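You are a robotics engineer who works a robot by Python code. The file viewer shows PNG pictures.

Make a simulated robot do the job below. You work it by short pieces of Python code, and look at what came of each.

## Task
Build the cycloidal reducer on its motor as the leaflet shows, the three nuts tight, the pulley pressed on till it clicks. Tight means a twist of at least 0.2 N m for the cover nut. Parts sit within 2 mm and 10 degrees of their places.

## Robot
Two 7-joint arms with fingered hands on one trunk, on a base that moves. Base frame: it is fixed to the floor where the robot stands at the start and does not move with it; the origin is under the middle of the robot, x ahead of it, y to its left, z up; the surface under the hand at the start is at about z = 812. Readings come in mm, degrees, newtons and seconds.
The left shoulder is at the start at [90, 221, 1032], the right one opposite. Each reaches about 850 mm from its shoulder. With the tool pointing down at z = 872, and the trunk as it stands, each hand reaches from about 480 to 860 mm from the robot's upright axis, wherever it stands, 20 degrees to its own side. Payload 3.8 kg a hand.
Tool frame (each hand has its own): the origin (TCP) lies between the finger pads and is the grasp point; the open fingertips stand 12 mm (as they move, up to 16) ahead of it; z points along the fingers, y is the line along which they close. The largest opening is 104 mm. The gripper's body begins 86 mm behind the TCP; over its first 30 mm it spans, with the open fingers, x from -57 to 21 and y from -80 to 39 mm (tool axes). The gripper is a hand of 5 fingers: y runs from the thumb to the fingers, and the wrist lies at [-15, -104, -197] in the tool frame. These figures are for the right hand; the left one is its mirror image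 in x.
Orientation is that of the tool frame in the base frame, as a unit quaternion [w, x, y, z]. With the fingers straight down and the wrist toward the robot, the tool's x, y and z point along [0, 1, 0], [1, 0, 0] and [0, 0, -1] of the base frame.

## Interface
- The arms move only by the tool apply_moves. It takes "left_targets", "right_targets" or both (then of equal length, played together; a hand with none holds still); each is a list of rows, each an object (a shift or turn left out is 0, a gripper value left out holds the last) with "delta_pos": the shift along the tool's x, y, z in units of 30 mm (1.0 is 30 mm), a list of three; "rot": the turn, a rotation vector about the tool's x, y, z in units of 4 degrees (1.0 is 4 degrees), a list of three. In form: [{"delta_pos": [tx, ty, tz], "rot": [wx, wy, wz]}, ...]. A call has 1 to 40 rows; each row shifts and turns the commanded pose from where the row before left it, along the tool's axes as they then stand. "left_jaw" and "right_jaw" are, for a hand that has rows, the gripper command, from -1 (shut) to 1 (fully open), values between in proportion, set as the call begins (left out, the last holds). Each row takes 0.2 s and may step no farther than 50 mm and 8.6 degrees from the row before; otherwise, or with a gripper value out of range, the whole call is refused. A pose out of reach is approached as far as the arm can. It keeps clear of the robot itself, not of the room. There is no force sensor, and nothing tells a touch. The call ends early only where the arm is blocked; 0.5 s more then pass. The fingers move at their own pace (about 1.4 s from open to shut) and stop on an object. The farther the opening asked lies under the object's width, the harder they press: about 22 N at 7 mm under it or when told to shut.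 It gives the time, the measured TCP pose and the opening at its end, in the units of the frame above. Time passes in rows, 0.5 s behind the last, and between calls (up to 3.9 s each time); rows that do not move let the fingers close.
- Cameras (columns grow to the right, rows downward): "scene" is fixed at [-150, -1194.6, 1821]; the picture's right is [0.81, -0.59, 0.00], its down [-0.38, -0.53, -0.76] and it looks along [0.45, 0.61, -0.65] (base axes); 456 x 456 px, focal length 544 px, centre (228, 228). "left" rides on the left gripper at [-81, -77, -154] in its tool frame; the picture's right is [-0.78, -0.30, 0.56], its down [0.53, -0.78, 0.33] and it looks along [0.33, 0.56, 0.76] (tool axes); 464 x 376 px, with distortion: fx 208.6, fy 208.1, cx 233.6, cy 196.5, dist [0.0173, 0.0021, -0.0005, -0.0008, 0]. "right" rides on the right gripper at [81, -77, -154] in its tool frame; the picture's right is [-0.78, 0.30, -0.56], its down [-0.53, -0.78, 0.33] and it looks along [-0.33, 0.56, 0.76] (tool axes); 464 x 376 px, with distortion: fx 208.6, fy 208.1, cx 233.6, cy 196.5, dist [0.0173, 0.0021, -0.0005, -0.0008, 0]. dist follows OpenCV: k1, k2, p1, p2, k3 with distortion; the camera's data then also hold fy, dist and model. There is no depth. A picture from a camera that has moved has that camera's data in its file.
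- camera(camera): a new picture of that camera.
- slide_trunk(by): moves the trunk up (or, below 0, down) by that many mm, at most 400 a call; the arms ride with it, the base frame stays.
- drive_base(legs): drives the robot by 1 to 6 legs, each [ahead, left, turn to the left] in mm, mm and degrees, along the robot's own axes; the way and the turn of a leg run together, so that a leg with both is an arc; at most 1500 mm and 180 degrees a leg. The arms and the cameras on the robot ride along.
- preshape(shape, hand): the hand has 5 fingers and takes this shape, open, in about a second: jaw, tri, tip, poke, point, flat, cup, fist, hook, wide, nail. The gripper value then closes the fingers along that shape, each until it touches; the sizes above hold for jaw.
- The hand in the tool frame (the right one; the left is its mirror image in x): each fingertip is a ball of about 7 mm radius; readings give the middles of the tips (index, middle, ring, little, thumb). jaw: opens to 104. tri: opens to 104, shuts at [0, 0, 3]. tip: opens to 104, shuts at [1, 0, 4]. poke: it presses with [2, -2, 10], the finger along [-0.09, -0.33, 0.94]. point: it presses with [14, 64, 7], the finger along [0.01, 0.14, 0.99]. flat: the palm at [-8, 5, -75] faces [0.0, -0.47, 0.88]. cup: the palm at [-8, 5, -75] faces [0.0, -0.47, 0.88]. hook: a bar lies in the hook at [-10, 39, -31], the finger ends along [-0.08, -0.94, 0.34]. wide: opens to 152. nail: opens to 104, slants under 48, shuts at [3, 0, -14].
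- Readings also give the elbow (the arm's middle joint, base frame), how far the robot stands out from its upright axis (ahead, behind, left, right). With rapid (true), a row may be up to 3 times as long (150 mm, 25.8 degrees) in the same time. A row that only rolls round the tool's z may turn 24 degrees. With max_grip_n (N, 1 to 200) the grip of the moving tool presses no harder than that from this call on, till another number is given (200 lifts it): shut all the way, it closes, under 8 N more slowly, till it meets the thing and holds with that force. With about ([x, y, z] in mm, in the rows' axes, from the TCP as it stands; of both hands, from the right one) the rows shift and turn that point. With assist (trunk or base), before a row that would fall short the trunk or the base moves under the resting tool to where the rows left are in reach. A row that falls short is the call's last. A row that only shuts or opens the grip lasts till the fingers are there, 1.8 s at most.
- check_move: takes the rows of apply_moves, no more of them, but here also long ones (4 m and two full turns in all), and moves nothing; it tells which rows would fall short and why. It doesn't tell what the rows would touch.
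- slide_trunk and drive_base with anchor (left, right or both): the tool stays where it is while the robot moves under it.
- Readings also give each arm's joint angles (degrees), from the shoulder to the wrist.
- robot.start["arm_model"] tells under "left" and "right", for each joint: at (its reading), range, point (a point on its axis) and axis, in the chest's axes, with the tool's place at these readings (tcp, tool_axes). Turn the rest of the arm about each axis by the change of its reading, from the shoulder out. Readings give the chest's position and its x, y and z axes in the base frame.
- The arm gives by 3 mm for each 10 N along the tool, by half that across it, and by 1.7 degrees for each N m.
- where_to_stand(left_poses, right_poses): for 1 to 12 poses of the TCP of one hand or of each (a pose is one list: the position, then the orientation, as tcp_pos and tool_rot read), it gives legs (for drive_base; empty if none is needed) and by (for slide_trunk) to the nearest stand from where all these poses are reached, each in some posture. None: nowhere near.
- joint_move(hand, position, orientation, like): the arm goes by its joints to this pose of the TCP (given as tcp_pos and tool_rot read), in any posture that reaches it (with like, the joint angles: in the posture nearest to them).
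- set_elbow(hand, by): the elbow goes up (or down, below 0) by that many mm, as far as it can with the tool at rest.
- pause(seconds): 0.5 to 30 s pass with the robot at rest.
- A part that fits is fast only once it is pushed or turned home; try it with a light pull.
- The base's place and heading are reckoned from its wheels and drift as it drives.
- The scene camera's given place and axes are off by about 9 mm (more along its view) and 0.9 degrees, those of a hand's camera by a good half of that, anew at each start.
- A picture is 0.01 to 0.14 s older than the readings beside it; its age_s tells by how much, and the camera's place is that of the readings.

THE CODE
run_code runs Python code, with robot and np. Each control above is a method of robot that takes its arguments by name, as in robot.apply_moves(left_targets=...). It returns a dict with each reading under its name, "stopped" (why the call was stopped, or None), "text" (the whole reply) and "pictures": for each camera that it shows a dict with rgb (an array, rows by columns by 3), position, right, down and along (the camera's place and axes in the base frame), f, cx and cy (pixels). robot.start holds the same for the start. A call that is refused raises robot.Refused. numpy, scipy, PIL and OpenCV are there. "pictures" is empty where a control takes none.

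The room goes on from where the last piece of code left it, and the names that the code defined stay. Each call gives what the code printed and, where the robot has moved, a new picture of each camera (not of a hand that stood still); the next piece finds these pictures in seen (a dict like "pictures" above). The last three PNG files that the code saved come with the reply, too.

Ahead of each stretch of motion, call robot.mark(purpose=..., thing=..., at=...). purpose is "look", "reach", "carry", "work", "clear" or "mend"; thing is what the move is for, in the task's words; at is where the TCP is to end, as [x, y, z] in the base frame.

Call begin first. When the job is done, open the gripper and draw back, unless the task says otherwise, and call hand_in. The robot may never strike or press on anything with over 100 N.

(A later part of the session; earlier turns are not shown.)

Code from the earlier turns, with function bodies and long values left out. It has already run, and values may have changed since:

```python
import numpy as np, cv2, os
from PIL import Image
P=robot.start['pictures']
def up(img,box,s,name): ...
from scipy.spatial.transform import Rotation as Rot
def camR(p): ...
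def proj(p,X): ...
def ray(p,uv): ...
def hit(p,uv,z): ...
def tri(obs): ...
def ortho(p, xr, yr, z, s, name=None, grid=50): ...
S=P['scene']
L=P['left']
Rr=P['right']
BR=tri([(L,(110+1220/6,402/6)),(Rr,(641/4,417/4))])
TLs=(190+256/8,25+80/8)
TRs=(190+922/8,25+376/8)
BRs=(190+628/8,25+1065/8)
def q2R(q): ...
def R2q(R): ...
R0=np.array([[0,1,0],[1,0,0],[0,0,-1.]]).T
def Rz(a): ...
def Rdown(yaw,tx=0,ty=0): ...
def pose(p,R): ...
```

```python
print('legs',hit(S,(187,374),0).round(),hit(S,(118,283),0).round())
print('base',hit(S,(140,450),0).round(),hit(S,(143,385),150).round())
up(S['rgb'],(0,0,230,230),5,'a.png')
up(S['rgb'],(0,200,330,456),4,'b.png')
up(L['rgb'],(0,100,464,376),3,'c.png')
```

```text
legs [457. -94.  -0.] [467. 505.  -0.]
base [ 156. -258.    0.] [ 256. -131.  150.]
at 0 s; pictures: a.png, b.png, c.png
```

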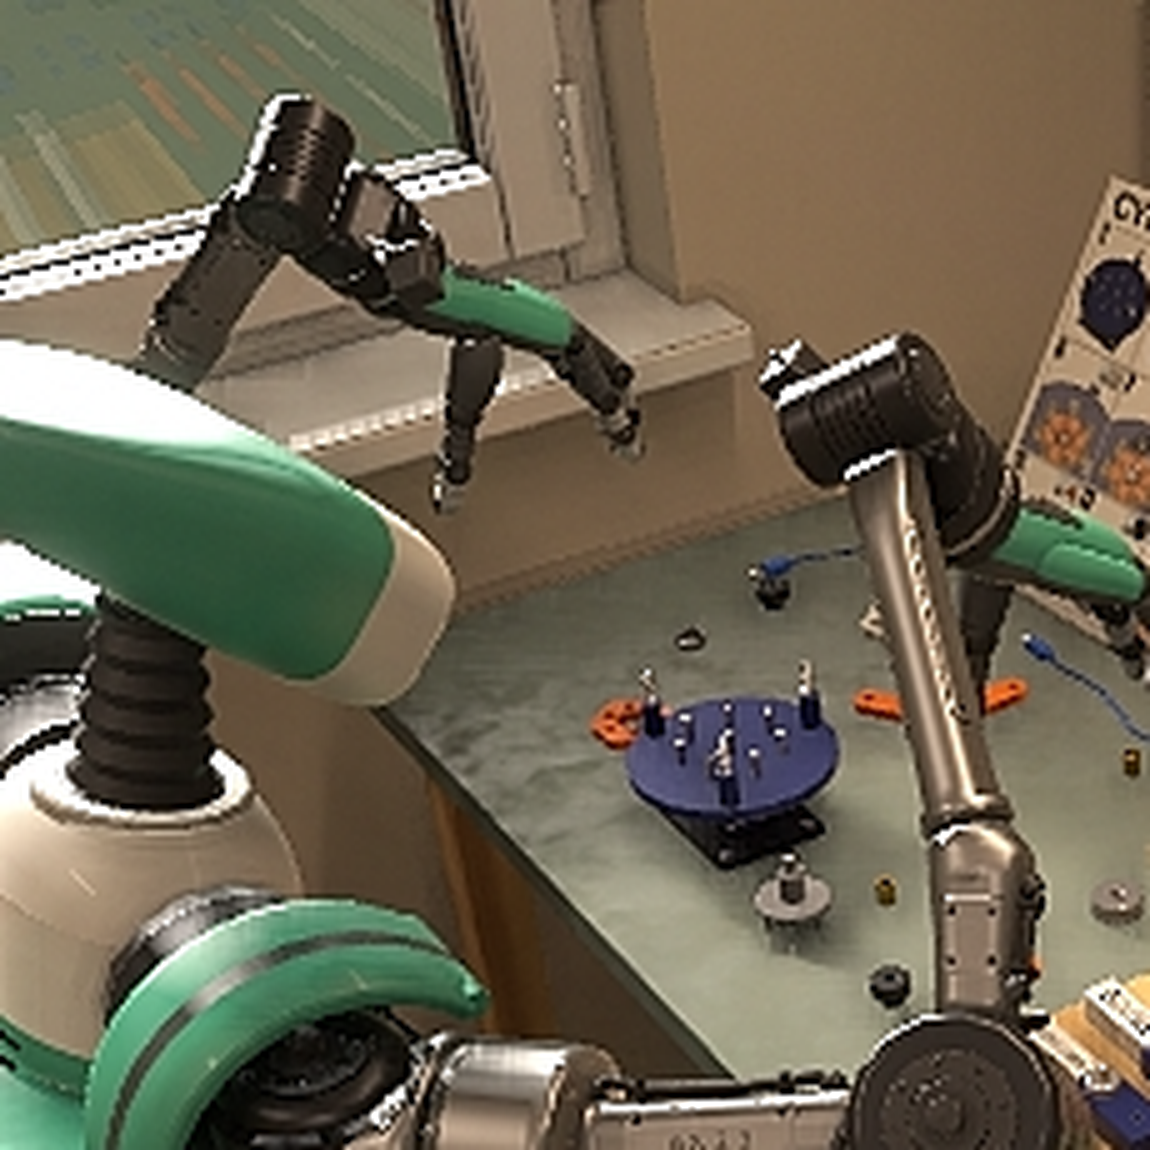

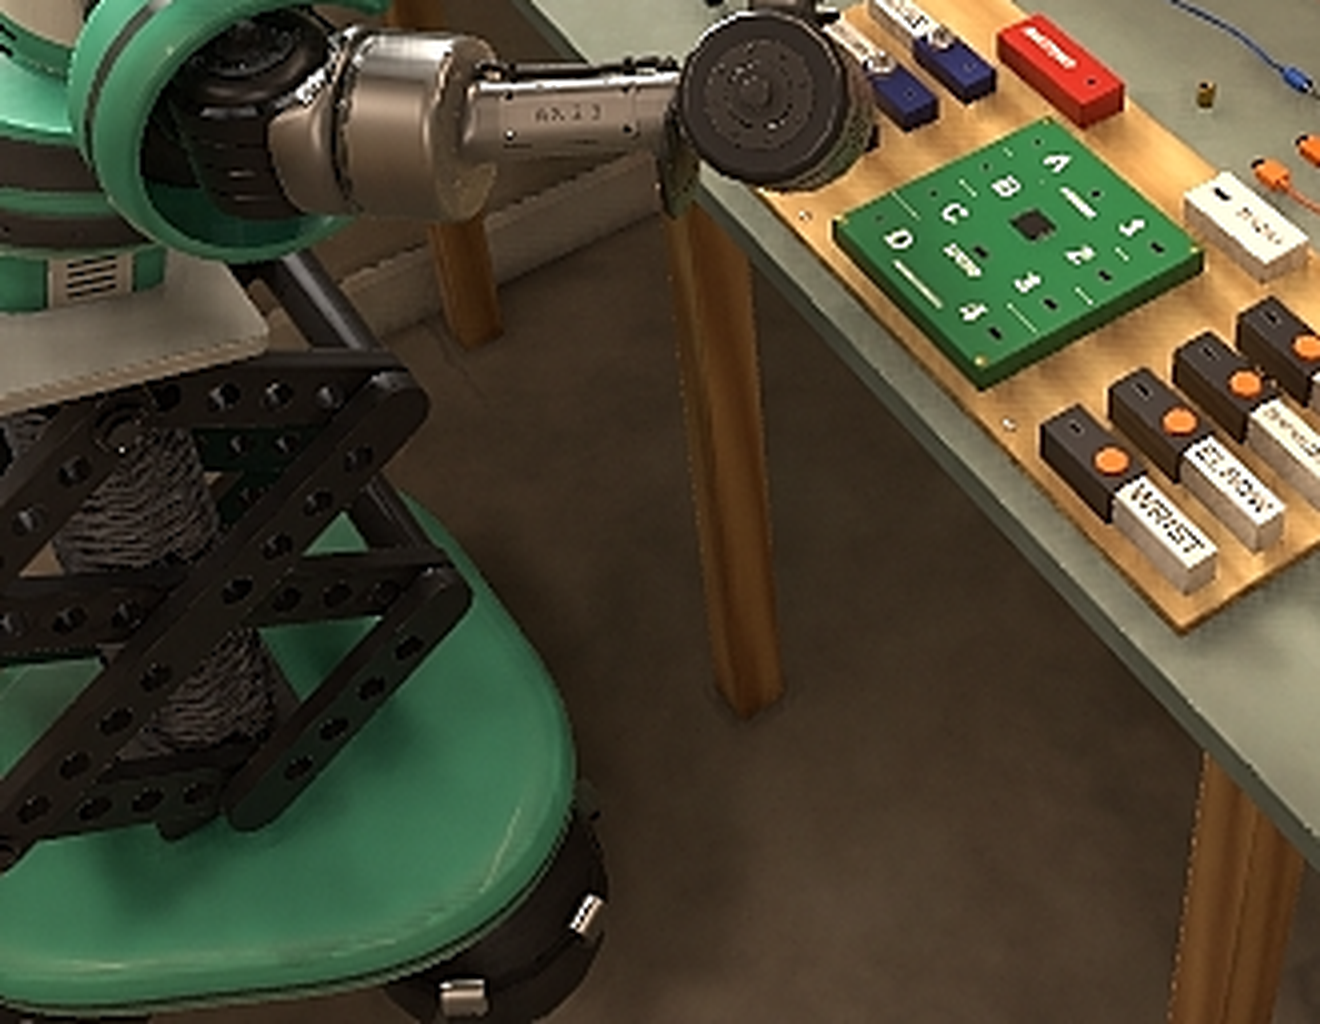

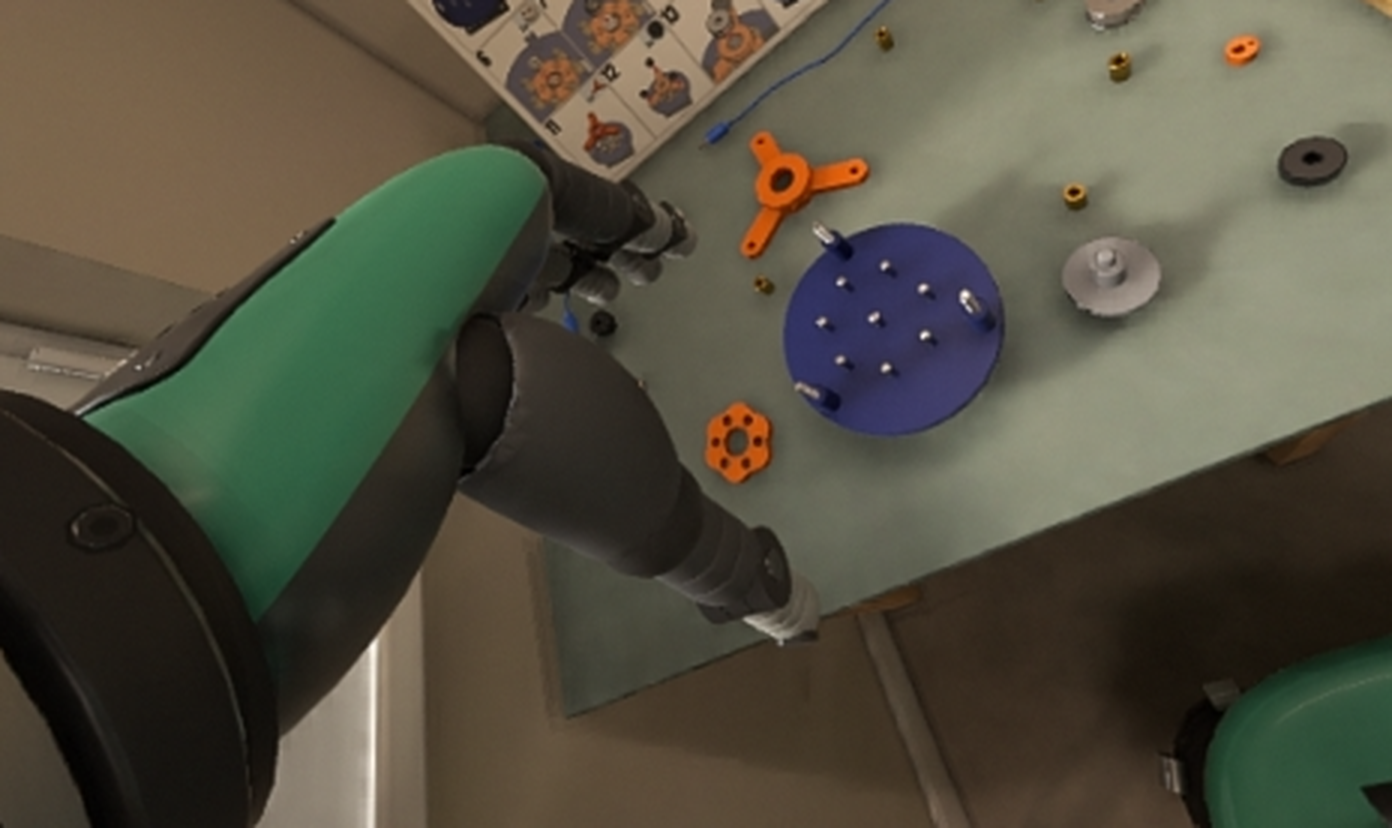

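```python
from scipy.optimize import least_squares
from scipy.spatial.transform import Slerp
AM=robot.start['arm_model']
last=dict(robot.start)
def chest(r=None):
    r=r or last
    return np.array(r['chest position'],float),np.array(r['chest axes'],float).T
def fk(h,q,ch=None):
    m=AM[h]; R=np.eye(3); t=np.zeros(3); pts=[]
    for i in range(7):
        a=np.array(m['axis'][i]); a=a/np.linalg.norm(a); p=np.array(m['point'][i])
        pts.append(R@p+t)
        Ri=Rot.from_rotvec(a*np.radians(q[i]-m['at'][i])).as_matrix()
        t=t+R@(p-Ri@p); R=R@Ri
    cp,cR=ch or chest()
    return cp+cR@(R@np.array(m['tcp'])+t), cR@R@np.array(m['tool_axes']).T, [cp+cR@p for p in pts]
def ik(h,p,R,q0,ch=None,w=0.02):
    rg=np.array(AM[h]['range'])
    q0=np.clip(q0,rg[:,0]+.1,rg[:,1]-.1)
    def f(q):
        a,b,_=fk(h,q,ch)
        return np.r_[a-p,Rot.from_matrix(b.T@R).as_rotvec()*300,w*(q-q0)]
    s=least_squares(f,q0,bounds=(rg[:,0],rg[:,1]),max_nfev=60)
    return s.x,np.linalg.norm(s.fun[:6]),fk(h,s.x,ch)[2][3]
print(fk('left',last['left_joint angles'])[0],fk('left',last['left_joint angles'])[2])
cmd={h:[np.array(last[h+'_tcp_pos'],float),q2R(last[h+'_tool_rot'])] for h in('left','right')}
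def mkrows(p,R,poses):
    rows=[]
    for p2,R2 in poses:
        rows.append({'delta_pos':[float(v) for v in R.T@(p2-p)/30],'rot':[float(v) for v in np.degrees(Rot.from_matrix(R.T@R2).as_rotvec())/4]})
        p,R=p2,R2
    return rows
def line(p,R,p2,R2,step=40,ang=7.5):
    p2=np.array(p2,float)
    rv=Rot.from_matrix(R.T@R2).as_rotvec()
    n=int(max(1,np.ceil(np.linalg.norm(p2-p)/step),np.ceil(np.degrees(np.linalg.norm(rv))/ang)))
    return [(p+(p2-p)*k/n,R@Rot.from_rotvec(rv*k/n).as_matrix()) for k in range(1,n+1)]
def chk(h,ways):
    p,R=cmd[h]
    r=robot.check_move(**{h+'_targets':mkrows(p,R,[(np.array(a,float),b) for a,b in ways])})
    return r['text']
print(chk('left',[((755,95,900),Rdown(0)),((755,95,825),Rdown(0))]))
print(chk('left',[((755,95,900),Rdown(-20,-15)),((755,95,825),Rdown(-20,-15))]))
print(chk('right',[((530,205,880),Rdown(40))]))
for h,p,y in [('left',(530,205,880),0),('left',(530,205,880),-30),('left',(755,95,825),-10),('left',(620,280,825),0),('left',(690,440,825),15),('right',(530,205,880),40),('right',(435,-855,825),-60)]:
    q,e,el=ik(h,np.array(p),Rdown(y),np.array(last[h+'_joint angles'])); print(h,p,y,q.round(),round(e,1),el.round())
```

```text
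[ 425.20521318  231.86445697 1077.34806239] [array([  90.04478,  152.3    , 1032.30486]), array([  90.04478,  221.3    , 1032.30486]), array([ 131.46440938,  298.4072494 , 1029.270952  ]), array([ 244.47028036,  470.52062523, 1045.58312043]), array([ 283.17014972,  410.06338423, 1127.65149816]), array([ 320.90978217,  246.66602636, 1274.68128817]), array([ 354.01240898,  246.71113558, 1230.70533868])]
every row is in reach
left fingertips at the last pose, as now bent (base frame): [[812.0, 88.0, 823.0], [813.0, 105.0, 822.0], [814.0, 122.0, 826.0], [811.0, 137.0, 845.0], [695.0, 94.0, 824.0]]
every row is in reach
left fingertips at the last pose, as now bent (base frame): [[805.0, 69.0, 838.0], [812.0, 85.0, 837.0], [818.0, 101.0, 842.0], [816.0, 118.0, 859.0], [701.0, 114.0, 809.0]]
every row is in reach
right fingertips at the last pose, as now bent (base frame): [[572.0, 247.0, 878.0], [584.0, 235.0, 877.0], [595.0, 222.0, 881.0], [603.0, 209.0, 900.0], [486.0, 168.0, 878.0]]
left (530, 205, 880) 0 [ 79.  63. -52. 125.  57. -87.  54.] 0.0 [236. 470. 977.]
left (530, 205, 880) -30 [ 74.  67. -46. 120.  75. -73.  18.] 0.0 [215. 481. 978.]
left (755, 95, 825) -10 [ 93.  18. -65.  57.  52. -66.  26.] 0.0 [370. 288. 977.]
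left (620, 280, 825) 0 [ 75.  61. -53. 103.  55. -72.  38.] 0.0 [239. 464. 963.]
left (690, 440, 825) 15 [ 81.  57. -52.  72.  56. -67.  26.] 0.0 [261. 452. 972.]
right (530, 205, 880) 40 [  97.   -2.  -73.   81. -126.   77. -140.] 0.0 [ 378. -182.  994.]
right (435, -855, 825) -60 [  87.   75.  -54.   25. -113.   56. -170.] 0.1 [ 189. -497. 1016.]
at 0 s; pictures: scene
```

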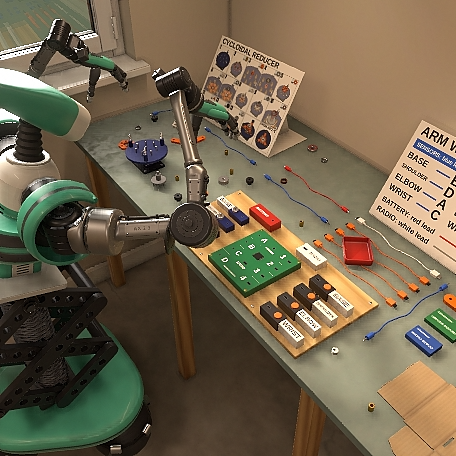

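```python
def xline(obs):
    A=[];b=[]
    for p,uv in obs:
        d=ray(p,uv); n=np.array([-d[2],d[1]]); A.append(n); b.append(n@p['position'][1:])
    return np.linalg.lstsq(np.array(A),np.array(b),rcond=None)[0]
# correct the scene camera by matched points
pairs=[((100+1062/5,90+290/5),(1003,-57,818)),((100+1122/5,90+349/5),(984,-132,818)),((100+919/5,90+455/5),(803,-142,818)),((100+1007/5,90+668/5),(710,-334,818)),((100+748/5,90+455/5),(719,-87,822)),((100+657/5,90+408/5),(703,-9,818)),((100+631/5,90+311/5),(755,93,818)),(BRs,(856,-8,811)),((100+390/5,90+535/5),(492,-23,822)),((100+385/5,90+440/5),(545,69,820)),((100+700/5,90+500/5),(664,-103,824))]
def adj(p,x):
    q=dict(p); R=camR(p)@Rot.from_rotvec(np.radians(x[3:])).as_matrix().T
    q['position']=p['position']+x[:3]; q['right'],q['down'],q['along']=R; return q
s=least_squares(lambda x:np.r_[np.concatenate([proj(adj(S,x),X)-uv for uv,X in pairs]),x[:3]/9*.7,x[3:]/.9*.7],np.zeros(6))
print(s.x.round(2),s.fun.round(1)); SX=s.x; S2=adj(S,SX)
print('sill top edge',xline([(S2,(450/5,407/5)),(L,(375/3,100+750/3))]))
print('sill low edge',xline([(S2,(600/5,403/5)),(L,(425/3,100+750/3))]))
print('table left',hit(S2,(600/5,565/5),812),hit(L,(567/3,100+715/3),812))
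print('r7',hit(S2,(240+656/5,180+1137/5),820),'wecc',hit(S2,(240+475/5,180+855/5),820))
print('ringL',hit(S2,(100+190/5,90+188/5),816),'wdisc',hit(S2,(100+372/5,90+172/5),816))
```

```text
[12.66 15.12 -6.65  0.53  0.6   0.49] [-0.5  0.3 -1.3  0.2 -1.  -0.4 -0.   0.1  1.2 -0.2  0.6  0.6  0.5  0.8
  0.4 -0.1  0.1  0.2  0.1 -0.5 -0.2 -1.   1.   1.2 -0.5  0.4  0.5  0.4]
sill top edge [541.09902324 980.91740488]
sill low edge [535.72397483 954.52539315]
table left [599.14469392 569.85539419 812.        ] [394.14430634 565.58295753 812.        ]
r7 [ 437.09319366 -852.91817982  820.        ] wecc [ 475.99674423 -709.26534332  820.        ]
ringL [598.42261372 425.6257114  816.        ] wdisc [715.82251176 365.55611737 816.        ]
at 0 s; pictures: none, as the robot has not moved
```

```python
def tostand(st,p,R):
    T=Rz(st[2]).T
    return T@(np.array(p,float)-np.array([st[0],st[1],0])),T@R
Lt=[('motor',(530,205,880),(-70,-30,0,30,70)),('r4',(755,95,822),(-5,)),('r3',(705,-8,822),(-15,)),('ecc',(575,-50,820),(-30,)),('nutA',(493,-25,825),(-30,)),('nutB',(720,-88,825),(-20,)),('nutL',(685,445,825),(20,)),('ringL',(598,425,820),(20,)),('od',(518,352,820),(0,))]
Rt=[('motor',(530,205,880),(20,45,80)),('r7',(437,-853,822),(-60,-30)),('r6',(710,-334,822),(0,)),('brown',(803,-142,818),(10,)),('wecc',(476,-709,820),(-40,))]
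for st in [(0,-70,0),(50,-80,10),(30,-70,8)]:
    print('STAND',st)
    for h,T in (('left',Lt),('right',Rt)):
        for nm,p,ys in T:
            for y in ys:
                p2,R2=tostand(st,p,Rdown(y))
                q,e,el=ik(h,p2,R2,np.array(last[h+'_joint angles']))
                el=Rz(st[2])@el+[st[0],st[1],0]
                t=chk(h,[(p2+[0,0,100],R2),(p2,R2)]).split('\n')[0][:110]
                print(' ',h[0],nm,y,q.round().astype(int),round(e),el.round(),t)
```

```text
STAND (0, -70, 0)
  l motor -70 [ 63  61 -27  99  99 -88 -42] 0 [221. 399. 946.] every row is in reach
  l motor -30 [ 73  78 -47 116  85 -66   6] 0 [ 170.  432. 1005.] every row is in reach
  l motor 0 [ 74  75 -47 124  63 -78  45] 0 [183. 428. 997.] every row is in reach
  l motor 30 [  80   65  -53  124   51 -100   76] 0 [227. 406. 985.] every row is in reach
  l motor 70 [ 112   55  -89  113   64 -115  120] 0 [ 281.  373. 1052.] every row is in reach
  l r4 -5 [ 91  26 -63  62  52 -67  27] 0 [357. 257. 971.] every row is in reach
  l r3 -15 [ 89  23 -65  74  51 -70  31] 0 [360. 242. 961.] every row is in reach
  l ecc -30 [ 82  34 -64 105  52 -75  34] 0 [330. 290. 937.] every row is in reach
  l nutA -30 [ 78  44 -62 125  52 -79  43] 0 [296. 336. 935.] every row is in reach
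  l nutB -20 [ 93   9 -67  59  52 -67  27] 0 [377. 172. 976.] every row is in reach
  l nutL 20 [ 82  58 -51  62  58 -64  20] 0 [258. 386. 978.] every row is in reach
  l ringL 20 [ 72  79 -53  91  64 -62  35] 0 [ 167.  433. 1002.] every row is in reach
  l od 0 [ 19  51  19 114  53 -85   7] 0 [126. 384. 857.] every row is in reach
  r motor 20 [ 103  -21  -77   60 -132   81 -121] 0 [ 352. -158. 1022.] right hand would fall short: row 1, 2 (row 1: the arm would meet the other arm; short by 69.0 mm and 3.0 degre
  r motor 45 [  99  -16  -73   63 -124   72 -148] 0 [ 362. -184. 1008.] right hand would fall short: row 1, 2 (row 1: the arm would meet the other arm; short by 31.0 mm and 3.0 degre
  r motor 80 [ 114   -7  -93   72  -90   50 -172] 56 [ 374. -227. 1070.] right hand would fall short: row 1, 2 (row 1: joint 7 at its end (1 is at the shoulder); short by 87.0 mm and 
  r r7 -60 [  88   94  -76   65 -109   56 -142] 0 [ 100. -584. 1036.] every row is in reach
  r r7 -30 [  77  100  -70   69  -90   44 -172] 39 [  76. -583. 1051.] right hand would fall short: row 1, 2 (row 1: joint 7 at its end (1 is at the shoulder); short by 124.0 mm and
  r r6 0 [  86   45  -61   78 -125   68 -150] 0 [ 307. -478.  967.] every row is in reach
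  r brown 10 [ 102   -4  -67   13 -118   54 -172] 1 [ 379. -242. 1022.] right hand would fall short: row 1 (row 1: joint 7 at its end (1 is at the shoulder); short by 8.0 mm and 0.0 
  r wecc -40 [  92  101  -80   94 -111   55 -139] 0 [  66. -583. 1044.] every row is in reach
STAND (50, -80, 10)
  l motor -70 [ 68  52 -32 102  96 -91 -40] 0 [227. 398. 932.] every row is in reach
  l motor -30 [ 72  66 -43 119  81 -72   6] 0 [179. 430. 973.] every row is in reach
  l motor 0 [ 77  65 -50 126  62 -81  45] 0 [190. 428. 979.] every row is in reach
  l motor 30 [  83   56  -56  126   49 -103   76] 0 [234. 408. 973.] every row is in reach
  l motor 70 [ 112   46  -89  115   65 -115  121] 0 [ 287.  378. 1057.] every row is in reach
  l r4 -5 [ 91  18 -66  66  51 -68  29] 0 [363. 268. 968.] every row is in reach
  l r3 -15 [ 90  15 -68  77  50 -71  33] 0 [367. 250. 959.] every row is in reach
  l ecc -30 [ 83  25 -69 107  51 -76  36] 0 [338. 294. 934.] every row is in reach
  l nutA -30 [ 80  35 -67 127  50 -81  44] 0 [304. 338. 929.] every row is in reach
  l nutB -20 [ 93   1 -70  63  52 -67  29] 0 [387. 182. 974.] every row is in reach
  l nutL 20 [ 84  50 -54  66  57 -66  21] 0 [258. 393. 971.] every row is in reach
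  l ringL 20 [ 73  69 -51  94  60 -66  33] 0 [169. 434. 978.] every row is in reach
  l od 0 [ 42  83 -25 116  72 -58  22] 0 [  94.  445. 1001.] every row is in reach
  r motor 20 [ 100   -7  -77   81 -134   92 -108] 0 [ 446. -167. 1009.] every row is in reach
  r motor 45 [  97   -1  -74   85 -128   80 -133] 0 [ 456. -198.  995.] every row is in reach
  r motor 80 [ 112    5  -89   80  -90   55 -172] 8 [ 464. -226. 1061.] right hand would fall short: row 1, 2 (row 1: joint 7 at its end (1 is at the shoulder); short by 20.0 mm and 
  r r7 -60 [ 110  119  -93   76 -111   57 -147] 0 [ 112. -568. 1023.] every row is in reach
  r r7 -30 [  93  122  -89   81  -90   42 -172] 52 [  97. -562. 1064.] right hand would fall short: row 1, 2 (row 1: joint 7 at its end (1 is at the shoulder); short by 191.0 mm and
  r r6 0 [  80   72  -62  103 -121   66 -138] 0 [ 331. -529.  995.] every row is in reach
  r brown 10 [  89   34  -65   72 -129   69 -145] 0 [ 447. -377.  968.] every row is in reach
  r wecc -40 [ 110  127  -94  105 -112   57 -146] 0 [  72. -556. 1022.] every row is in reach
STAND (30, -70, 8)
  l motor -70 [ 69  51 -33  99  95 -90 -40] 0 [227. 401. 934.] every row is in reach
  l motor -30 [ 73  65 -44 117  80 -73   7] 0 [181. 433. 972.] every row is in reach
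  l motor 0 [ 78  64 -50 124  61 -82  45] 0 [193. 430. 977.] every row is in reach
  l motor 30 [  83   55  -57  124   49 -103   76] 0 [235. 409. 973.] every row is in reach
  l motor 70 [ 112   45  -89  112   65 -115  121] 0 [ 286.  377. 1056.] every row is in reach
  l r4 -5 [ 92  17 -65  61  51 -67  27] 0 [358. 260. 973.] every row is in reach
  l r3 -15 [ 90  14 -68  73  50 -70  32] 0 [361. 244. 963.] every row is in reach
  l ecc -30 [ 84  24 -68 104  51 -75  35] 0 [333. 292. 936.] every row is in reach
  l nutA -30 [ 80  35 -67 124  50 -80  43] 0 [301. 337. 930.] every row is in reach
  l nutB -20 [ 94   0 -70  56  52 -66  27] 0 [377. 172. 980.] every row is in reach
  l nutL 20 [ 85  50 -54  64  56 -66  21] 0 [257. 394. 973.] every row is in reach
  l ringL 20 [ 74  68 -52  92  59 -66  34] 0 [170. 438. 978.] every row is in reach
  l od 0 [ 70  85 -54 115  72 -56  25] 0 [  96.  455. 1018.] every row is in reach
  r motor 20 [ 101   -8  -77   78 -134   90 -112] 0 [ 421. -167. 1010.] every row is in reach
  r motor 45 [  98   -2  -73   81 -127   78 -137] 0 [ 430. -196.  996.] every row is in reach
  r motor 80 [ 113    4  -90   79  -90   54 -172] 22 [ 437. -226. 1064.] right hand would fall short: row 1, 2 (row 1: joint 7 at its end (1 is at the shoulder); short by 36.0 mm and 
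  r r7 -60 [ 104  111  -91   70 -108   55 -146] 0 [ 113. -567. 1035.] every row is in reach
  r r7 -30 [  91  116  -87   76  -90   42 -172] 51 [  92. -563. 1060.] right hand would fall short: row 1, 2 (row 1: joint 7 at its end (1 is at the shoulder); short by 183.0 mm and
  r r6 0 [  81   66  -60   95 -122   67 -142] 0 [ 321. -510.  983.] every row is in reach
  r brown 10 [  91   28  -65   62 -128   66 -150] 0 [ 428. -351.  974.] every row is in reach
  r wecc -40 [ 105  119  -92  100 -110   55 -145] 0 [  71. -559. 1034.] every row is in reach
at 0 s; pictures: scene
```

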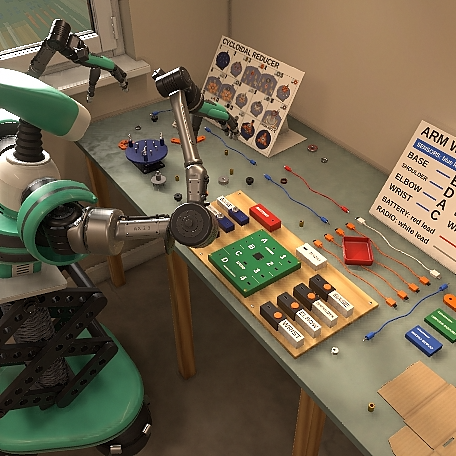

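```python
import pickle,copy
LOG=[]   # (cam name, picture, tool pose)
def note(r,tag=''):
    global last
    for k,v in r.items():
        if k not in('pictures',): last[k]=v
    for k,p in r.get('pictures',{}).items():
        if k in('left','right'):
            p=dict(p); p['hand']=k; p['tp']=np.array(last[k+'_tcp_pos'],float); p['tR']=q2R(last[k+'_tool_rot']); p['tag']=tag
            p['tips']=np.array(last[k+'_fingertips']); p['w']=last[k+'_gripper_width']
            LOG.append(p)
note(robot.start,'start')
robot.mark(purpose='reach',thing='stand from which both hands reach the motor and parts',at=[430,216,1076])
r=robot.drive_base(legs=[[42,-94,10]]); note(r,'stand'); print(r['text'])
```

```text
time: 1.6
left_tcp_pos: [429.2, 212.4, 1076.2]
left_tool_rot: [-0.002, 0.642, 0.767, 0.0]
left_gripper_width: 103.7
left_shape: jaw
left_fingertips: [[-5.6, 58.4, 2.9], [11.0, 59.5, 3.8], [28.0, 59.8, -0.1], [42.8, 57.1, -18.6], [0.3, -58.4, 1.9]]
left_joint angles: [102.2, 61.7, -34.1, 125.9, 85.1, -115.2, 54.0]
left_elbow: [205.6, 415.9, 1044.6]
right_tcp_pos: [588.8, -178.6, 1083.5]
right_tool_rot: [-0.001, 0.641, 0.768, -0.001]
right_gripper_width: 103.6
right_shape: jaw
right_fingertips: [[6.2, 58.3, 2.4], [-11.4, 58.7, 4.4], [-27.4, 59.5, 0.2], [-43.5, 57.3, -19.0], [0.0, -59.1, 2.1]]
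right_joint angles: [109.2, 46.5, -47.7, 109.7, -107.4, 111.8, -128.7]
right_elbow: [425.0, -447.2, 1065.7]
trunk travel left (down, up): [-125.0, 331.0]
robot x, y, heading: [50.7, -94.2, 10.3]
stands out: [591.0, 365.0, 548.0, 498.0]
chest position: [102.5, -82.3, 1043.0]
chest axes: [[0.9438, 0.1701, -0.2833], [-0.177, 0.9842, 0.0011], [0.279, 0.0491, 0.959]]
at 2 s; pictures: scene, right, left
```

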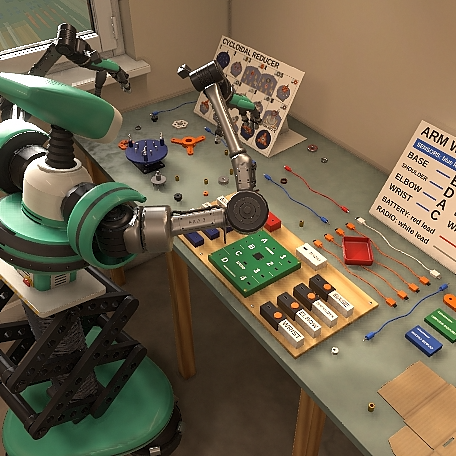

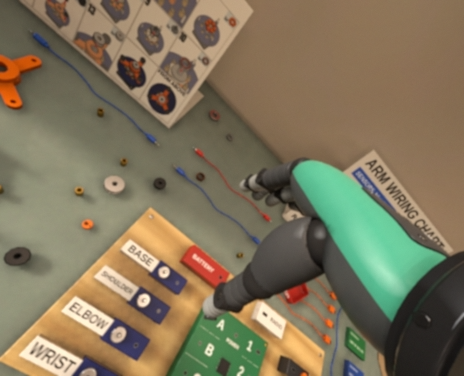

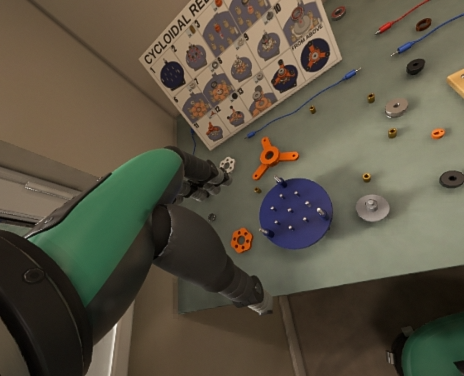

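```python
cmd={h:[np.array(last[h+'_tcp_pos'],float),q2R(last[h+'_tool_rot'])] for h in('left','right')}
robot.mark(purpose='reach',thing='roller',at=[755,95,825])
r=robot.preshape(shape='tip',hand='left'); note(r); print(r['text'])
```

```text
time: 2.5
left_tcp_pos: [427.6, 213.3, 1077.7]
left_tool_rot: [0.0, 0.642, 0.767, 0.0]
left_gripper_width: 97.8
left_shape: tip
left_fingertips: [[0.3, 58.0, 1.8], [9.5, -3.4, -44.7], [26.1, -7.2, -52.3], [36.6, -8.6, -56.6], [0.3, -58.4, 1.9]]
left_joint angles: [102.2, 61.7, -34.1, 125.9, 85.1, -115.2, 54.0]
left_elbow: [205.6, 415.9, 1044.6]
right_tcp_pos: [585.9, -178.0, 1085.6]
right_tool_rot: [0.0, 0.641, 0.768, -0.001]
right_gripper_width: 103.6
right_shape: jaw
right_fingertips: [[6.2, 58.3, 2.4], [-11.4, 58.7, 4.4], [-27.4, 59.5, 0.2], [-43.5, 57.3, -19.0], [0.0, -59.1, 2.1]]
right_joint angles: [109.2, 46.5, -47.7, 109.7, -107.4, 111.8, -128.7]
right_elbow: [424.9, -444.7, 1060.8]
trunk travel left (down, up): [-125.0, 331.0]
robot x, y, heading: [50.4, -93.8, 10.3]
stands out: [590.0, 365.0, 549.0, 497.0]
chest position: [100.6, -82.7, 1042.9]
chest axes: [[0.9441, 0.1697, -0.2825], [-0.1769, 0.9842, 0.0], [0.278, 0.05, 0.9593]]
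at 3 s; pictures: scene, left
```

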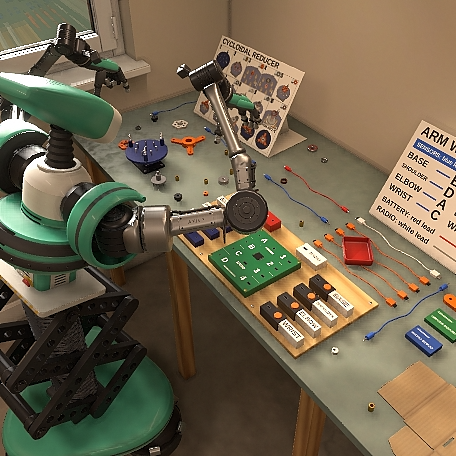

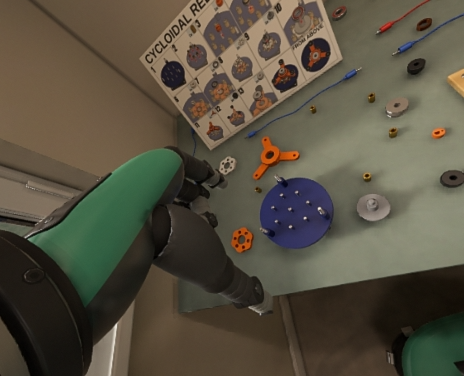

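```python
NOM={}
for h in('left','right'):
    p=[q for q in LOG if q['hand']==h][0]
    NOM[h]=(p['tR'].T@(p['position']-p['tp']), camR(p)@p['tR'])   # position in tool, rows = cam axes in tool
    print(h,NOM[h][0].round(1),NOM[h][1].round(4))
CAL={h:np.zeros(6) for h in NOM}
def camat(h,tp,tR,x=None,rgb=None):
    x=CAL[h] if x is None else x
    c,M=NOM[h]; M=M@Rot.from_rotvec(np.radians(x[3:6])).as_matrix().T
    Rw=M@tR.T
    return dict(position=tp+tR@(c+x[:3]),right=Rw[0],down=Rw[1],along=Rw[2],f=208.6,fy=208.1,cx=233.6,cy=196.5,dist=np.array([0.0173,0.0021,-0.0005,-0.0008,0]),rgb=rgb)
def C(p,x=None): return camat(p['hand'],p['tp'],p['tR'],x,p['rgb'])
LF=np.array([(856,-8,811),(836,387,812),(1004,420,1060),(1024,25,1060)],float)
bg=[q for q in LOG if q['hand']=='left'][-1]['rgb']
ims=[]
for tp,R in [((760,200,950),Rdown(-20,-15)),((770,230,930),Rdown(0,-15)),((760,220,960),Rdown(0,0)),((760,220,930),Rdown(-10,0)),((770,220,930),Rdown(0,15)),((770,240,930),Rdown(10,15))]:
    c=camat('left',np.array(tp,float),R); im=bg.copy()
    cv2.polylines(im,[proj(c,LF).astype(np.int32)],True,(255,255,0),2); ims.append(im)
    print(tp,R[:,2].round(2),c['position'].round(),np.linalg.norm(c['position']-LF.mean(0)).round(),chk('left',[(tp,R)]).split('\n')[0])
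Image.fromarray(np.vstack([np.hstack(ims[:3]),np.hstack(ims[3:])])).save('a.png')
```

```text
left [ -82.   -76.8 -154.6] [[-0.7761 -0.2964  0.5566]
 [ 0.5346 -0.7774  0.3314]
 [ 0.3345  0.5548  0.7618]]
right [  82.   -76.6 -154.3] [[-0.7766  0.294  -0.5573]
 [-0.5335 -0.7773  0.3335]
 [-0.3351  0.5563  0.7604]]
(760, 200, 950) [ 0.24 -0.09 -0.97] [ 625.  162. 1079.] 340.0 every row is in reach
(770, 230, 930) [ 0.26  0.   -0.97] [ 656.  148. 1059.] 306.0 every row is in reach
(760, 220, 960) [ 0.  0. -1.] [ 683.  138. 1115.] 312.0 every row is in reach
(760, 220, 930) [ 0.  0. -1.] [ 670.  153. 1085.] 304.0 every row is in reach
(770, 220, 930) [-0.26  0.   -0.97] [ 736.  138. 1099.] 263.0 left hand would fall short: row 1 (row 1: the arm is stretched; short by 15.0 mm and 1.0 degrees; no clear posture reaches the last pose from here; it does with the base 100.0 mm ahead and 0.0 to the left; it does with the tool turned by [21.0, -21.0, -5.0] degrees about the base axes; with assist the robot looks for a place from which the rows are in reach)
(770, 240, 930) [-0.25 -0.04 -0.97] [ 751.  153. 1099.] 248.0 left hand would fall short: row 1 (row 1: the arm is stretched; short by 15.0 mm and 1.0 degrees; no clear posture reaches the last pose from here; it does with the base 100.0 mm ahead and 0.0 to the left; it does with the tool turned by [3.0, -15.0, 0.0] degrees about the base axes; with assist the robot looks for a place from which the rows are in reach)
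at 6 s; pictures: scene, a.png
```

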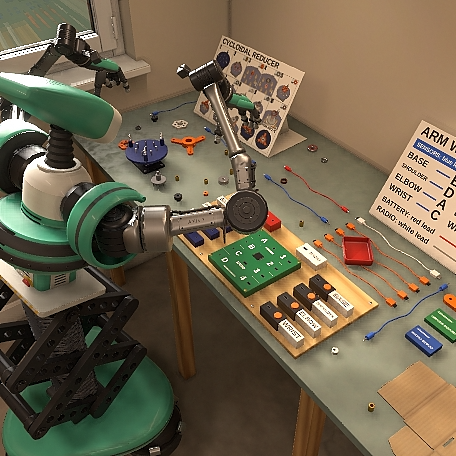

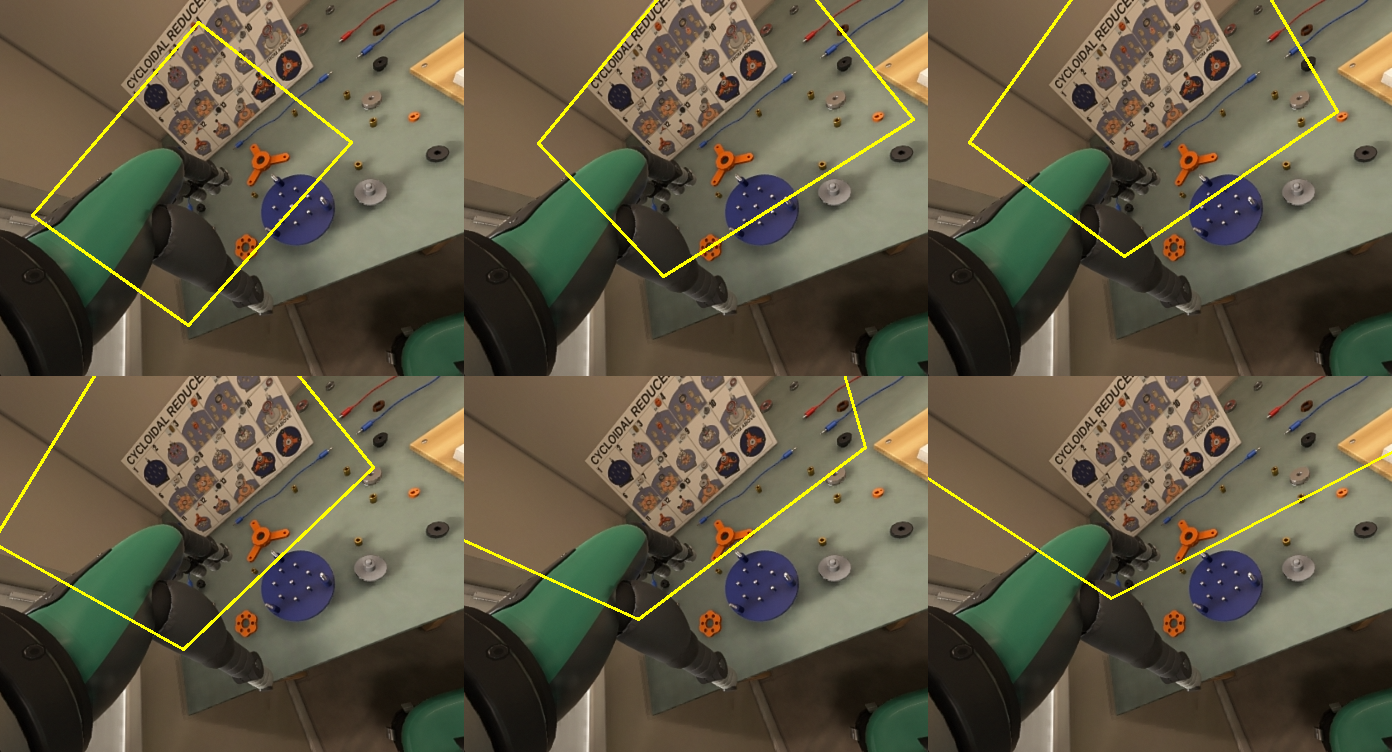

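```python
def jawv(w): return float(np.clip(w/52-1,-1,1))
def smooth_path(p,R,ways,vmax=42,amax=7.5,vend=None,blend=25):
    """ways: list of (pos,R[,max step]); corners rounded; returns list of poses"""
    pts=[(np.array(p,float),R)]+[(np.array(w[0],float),w[1]) for w in ways]
    lim=[w[2] if len(w)>2 else vmax for w in ways]
    dense=[];vl=[]
    for i in range(len(pts)-1):
        seg=line(*pts[i],*pts[i+1],step=1.0,ang=0.2); dense+=seg; vl+=[lim[i]]*len(seg)
    Pp=np.array([p]+[d[0] for d in dense]); Rs=[R]+[d[1] for d in dense]; vl=np.array([vl[0]]+vl,float)
    n=len(Pp)
    if len(ways)>1 and blend>0:
        Q=Pp.copy()
        for i in range(n):
            k=int(min(blend,i*0.5,(n-1-i)*0.5))
            if k>0: Q[i]=Pp[i-k:i+k+1].mean(0)
        Pp=Q
    ds=np.linalg.norm(np.diff(Pp,axis=0),axis=1)
    da=np.array([np.degrees(Rot.from_matrix(Rs[i].T@Rs[i+1]).magnitude()) for i in range(n-1)])
    s=np.r_[0,np.cumsum(np.maximum(ds,da*vmax/amax))]
    v=np.minimum(vl[1:],np.sqrt(14**2+2*22*np.minimum(s[1:],s[-1]-s[:-1])))
    t=np.r_[0,np.cumsum(np.maximum(np.diff(s)/v,1e-9))]
    N=int(max(1,np.ceil(t[-1]-1e-6))); out=[]
    for k in range(1,N+1):
        u=np.interp(t[-1]*k/N,t,np.arange(n)); i=min(int(u),n-2); f=u-i
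        out.append((Pp[i]*(1-f)+Pp[i+1]*f, Rs[i]@Rot.from_rotvec(f*Rot.from_matrix(Rs[i].T@Rs[i+1]).as_rotvec()).as_matrix()))
    out[-1]=pts[-1]
    return out
def status(h):
    p=np.array(last[h+'_tcp_pos']); R=q2R(last[h+'_tool_rot'])
    print(h,'tcp',p,'err',(p-cmd[h][0]).round(1),'roterr',np.degrees(Rot.from_matrix(R@cmd[h][1].T).as_rotvec()).round(2),'w',last[h+'_gripper_width'],'elbow',last[h+'_elbow'],'q',np.round(last[h+'_joint angles']).astype(int))
def play(paths,jaw={},check=True,tag='',quiet=False,**kw):
    n=max(len(v) for v in paths.values()); args={}
    for h,v in paths.items():
        v=list(v)+[v[-1]]*(n-len(v)); paths[h]=v
        args[h+'_targets']=mkrows(*cmd[h],v)
    if check:
        t=robot.check_move(**args)['text']
        if 'fall short' in t: print('NOT MOVED:',t); return None
    for h,w in jaw.items(): args[h+'_jaw']=jawv(w)
    r=robot.apply_moves(**args,**kw); note(r,tag)
    for h,v in paths.items(): cmd[h]=[np.array(v[-1][0]),v[-1][1]]
    if r['stopped']: print('STOPPED',r['stopped'],r['text'])
    if not quiet:
        for h in paths: status(h)
    return r
def go(h,ways,w=None,hold=0,blend=25,**kw):
    path=smooth_path(*cmd[h],ways,blend=blend)
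    return play({h:path+[path[-1]]*hold},jaw={} if w is None else {h:w},**kw)
def pic(h,tag=''):
    r=robot.camera(camera=h); note(r,tag); return LOG[-1] if h!='scene' else r['pictures']['scene']
cmd={h:[np.array(last[h+'_tcp_pos'],float),q2R(last[h+'_tool_rot'])] for h in('left','right')}
robot.mark(purpose='look',thing='leaflet',at=[780,250,950])
r=go('left',[((780,250,950),Rdown(0,-17))],w=36,tag='leaflet')
print(r['pictures'].keys(), r['text'])
```

```text
left tcp [782.7 250.2 950.7] err [2.7 0.2 0.7] roterr [0.15 0.09 0.1 ] w 36.2 elbow [324.4, 331.0, 994.5] q [ 95  34 -55  69  54 -60  18]
dict_keys([]) time: 9.3
left_tcp_pos: [782.7, 250.2, 950.7]
left_tool_rot: [0.103, 0.699, 0.7, 0.105]
left_gripper_width: 36.2
left_shape: tip
left_fingertips: [[0.2, 24.7, 4.2], [8.3, -5.1, -47.2], [24.8, -7.5, -55.0], [35.5, -7.8, -61.9], [0.3, -25.7, 3.3]]
left_joint angles: [95.1, 34.3, -55.4, 68.6, 53.6, -60.4, 18.4]
left_elbow: [324.4, 331.0, 994.5]
right_tcp_pos: [586.0, -178.0, 1085.5]
right_tool_rot: [0.0, 0.641, 0.768, -0.001]
right_gripper_width: 103.6
right_shape: jaw
right_fingertips: [[6.2, 58.3, 2.4], [-11.4, 58.7, 4.4], [-27.4, 59.5, 0.2], [-43.5, 57.3, -19.0], [0.0, -59.1, 2.1]]
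right_joint angles: [109.6, 46.3, -47.6, 109.5, -107.3, 112.1, -128.8]
right_elbow: [425.9, -445.7, 1062.7]
left joints allow a turn about the tool's z of: [50.0, -90.0]
trunk travel left (down, up): [-125.0, 331.0]
robot x, y, heading: [50.4, -93.8, 10.3]
stands out: [820.0, 365.0, 443.0, 496.0]
chest position: [102.4, -81.9, 1041.5]
chest axes: [[0.9433, 0.1695, -0.2853], [-0.1769, 0.9842, 0.0], [0.2808, 0.0505, 0.9584]]
at 9 s; pictures: scene, left
```

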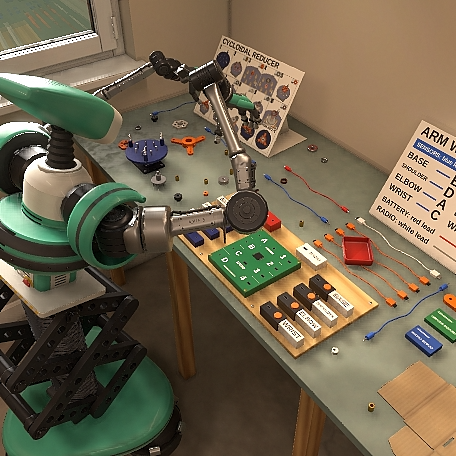

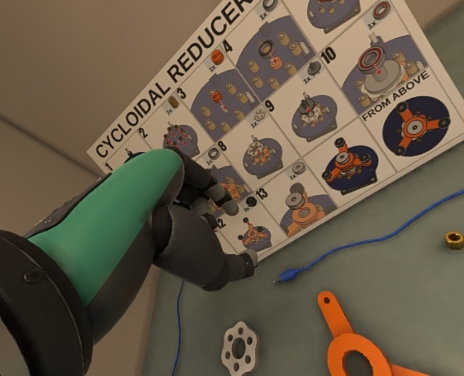

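```python
ps=[pic('left','leaflet') for _ in range(6)]
print([ (p['position'],p['tp']) for p in ps[:3]])
print(np.abs(ps[0]['rgb'].astype(float)-ps[1]['rgb']).mean())
avg=dict(ps[0]); avg['rgb']=np.mean([p['rgb'] for p in ps],0).astype(np.uint8)
def plane(p,O,U,V,ur,vr,s):
    us=ur[0]+(np.arange(int((ur[1]-ur[0])*s))+.5)/s; vs=vr[0]+(np.arange(int((vr[1]-vr[0])*s))+.5)/s
    X=O+us[None,:,None]*U+vs[:,None,None]*V
    uv=proj(p,X).astype(np.float32)
    return cv2.remap(p['rgb'],uv[...,0],uv[...,1],cv2.INTER_LANCZOS4)
U=LF[0]-LF[1];U/=np.linalg.norm(U); V=LF[1]-LF[2];V-=U*(V@U);V/=np.linalg.norm(V); O=LF[1]-V*300
def bright(im,g=1.4): return np.clip(im.astype(float)*g,0,255).astype(np.uint8)
Image.fromarray(bright(plane(avg,O,U,V,(-20,410),(0,310),3.2))).save('a.png')
Image.fromarray(bright(plane(avg,O,U,V,(150,400),(30,210),5.5))).save('b.png')
leafpic=avg
```

```text
[(array([ 666.1,  168.1, 1075.7]), array([782.7, 250.2, 950.7])), (array([ 666.1,  168.1, 1075.7]), array([782.7, 250.2, 950.7])), (array([ 666.1,  168.1, 1075.7]), array([782.7, 250.2, 950.7]))]
7.2694557807532405
at 9 s; pictures: a.png, b.png
```

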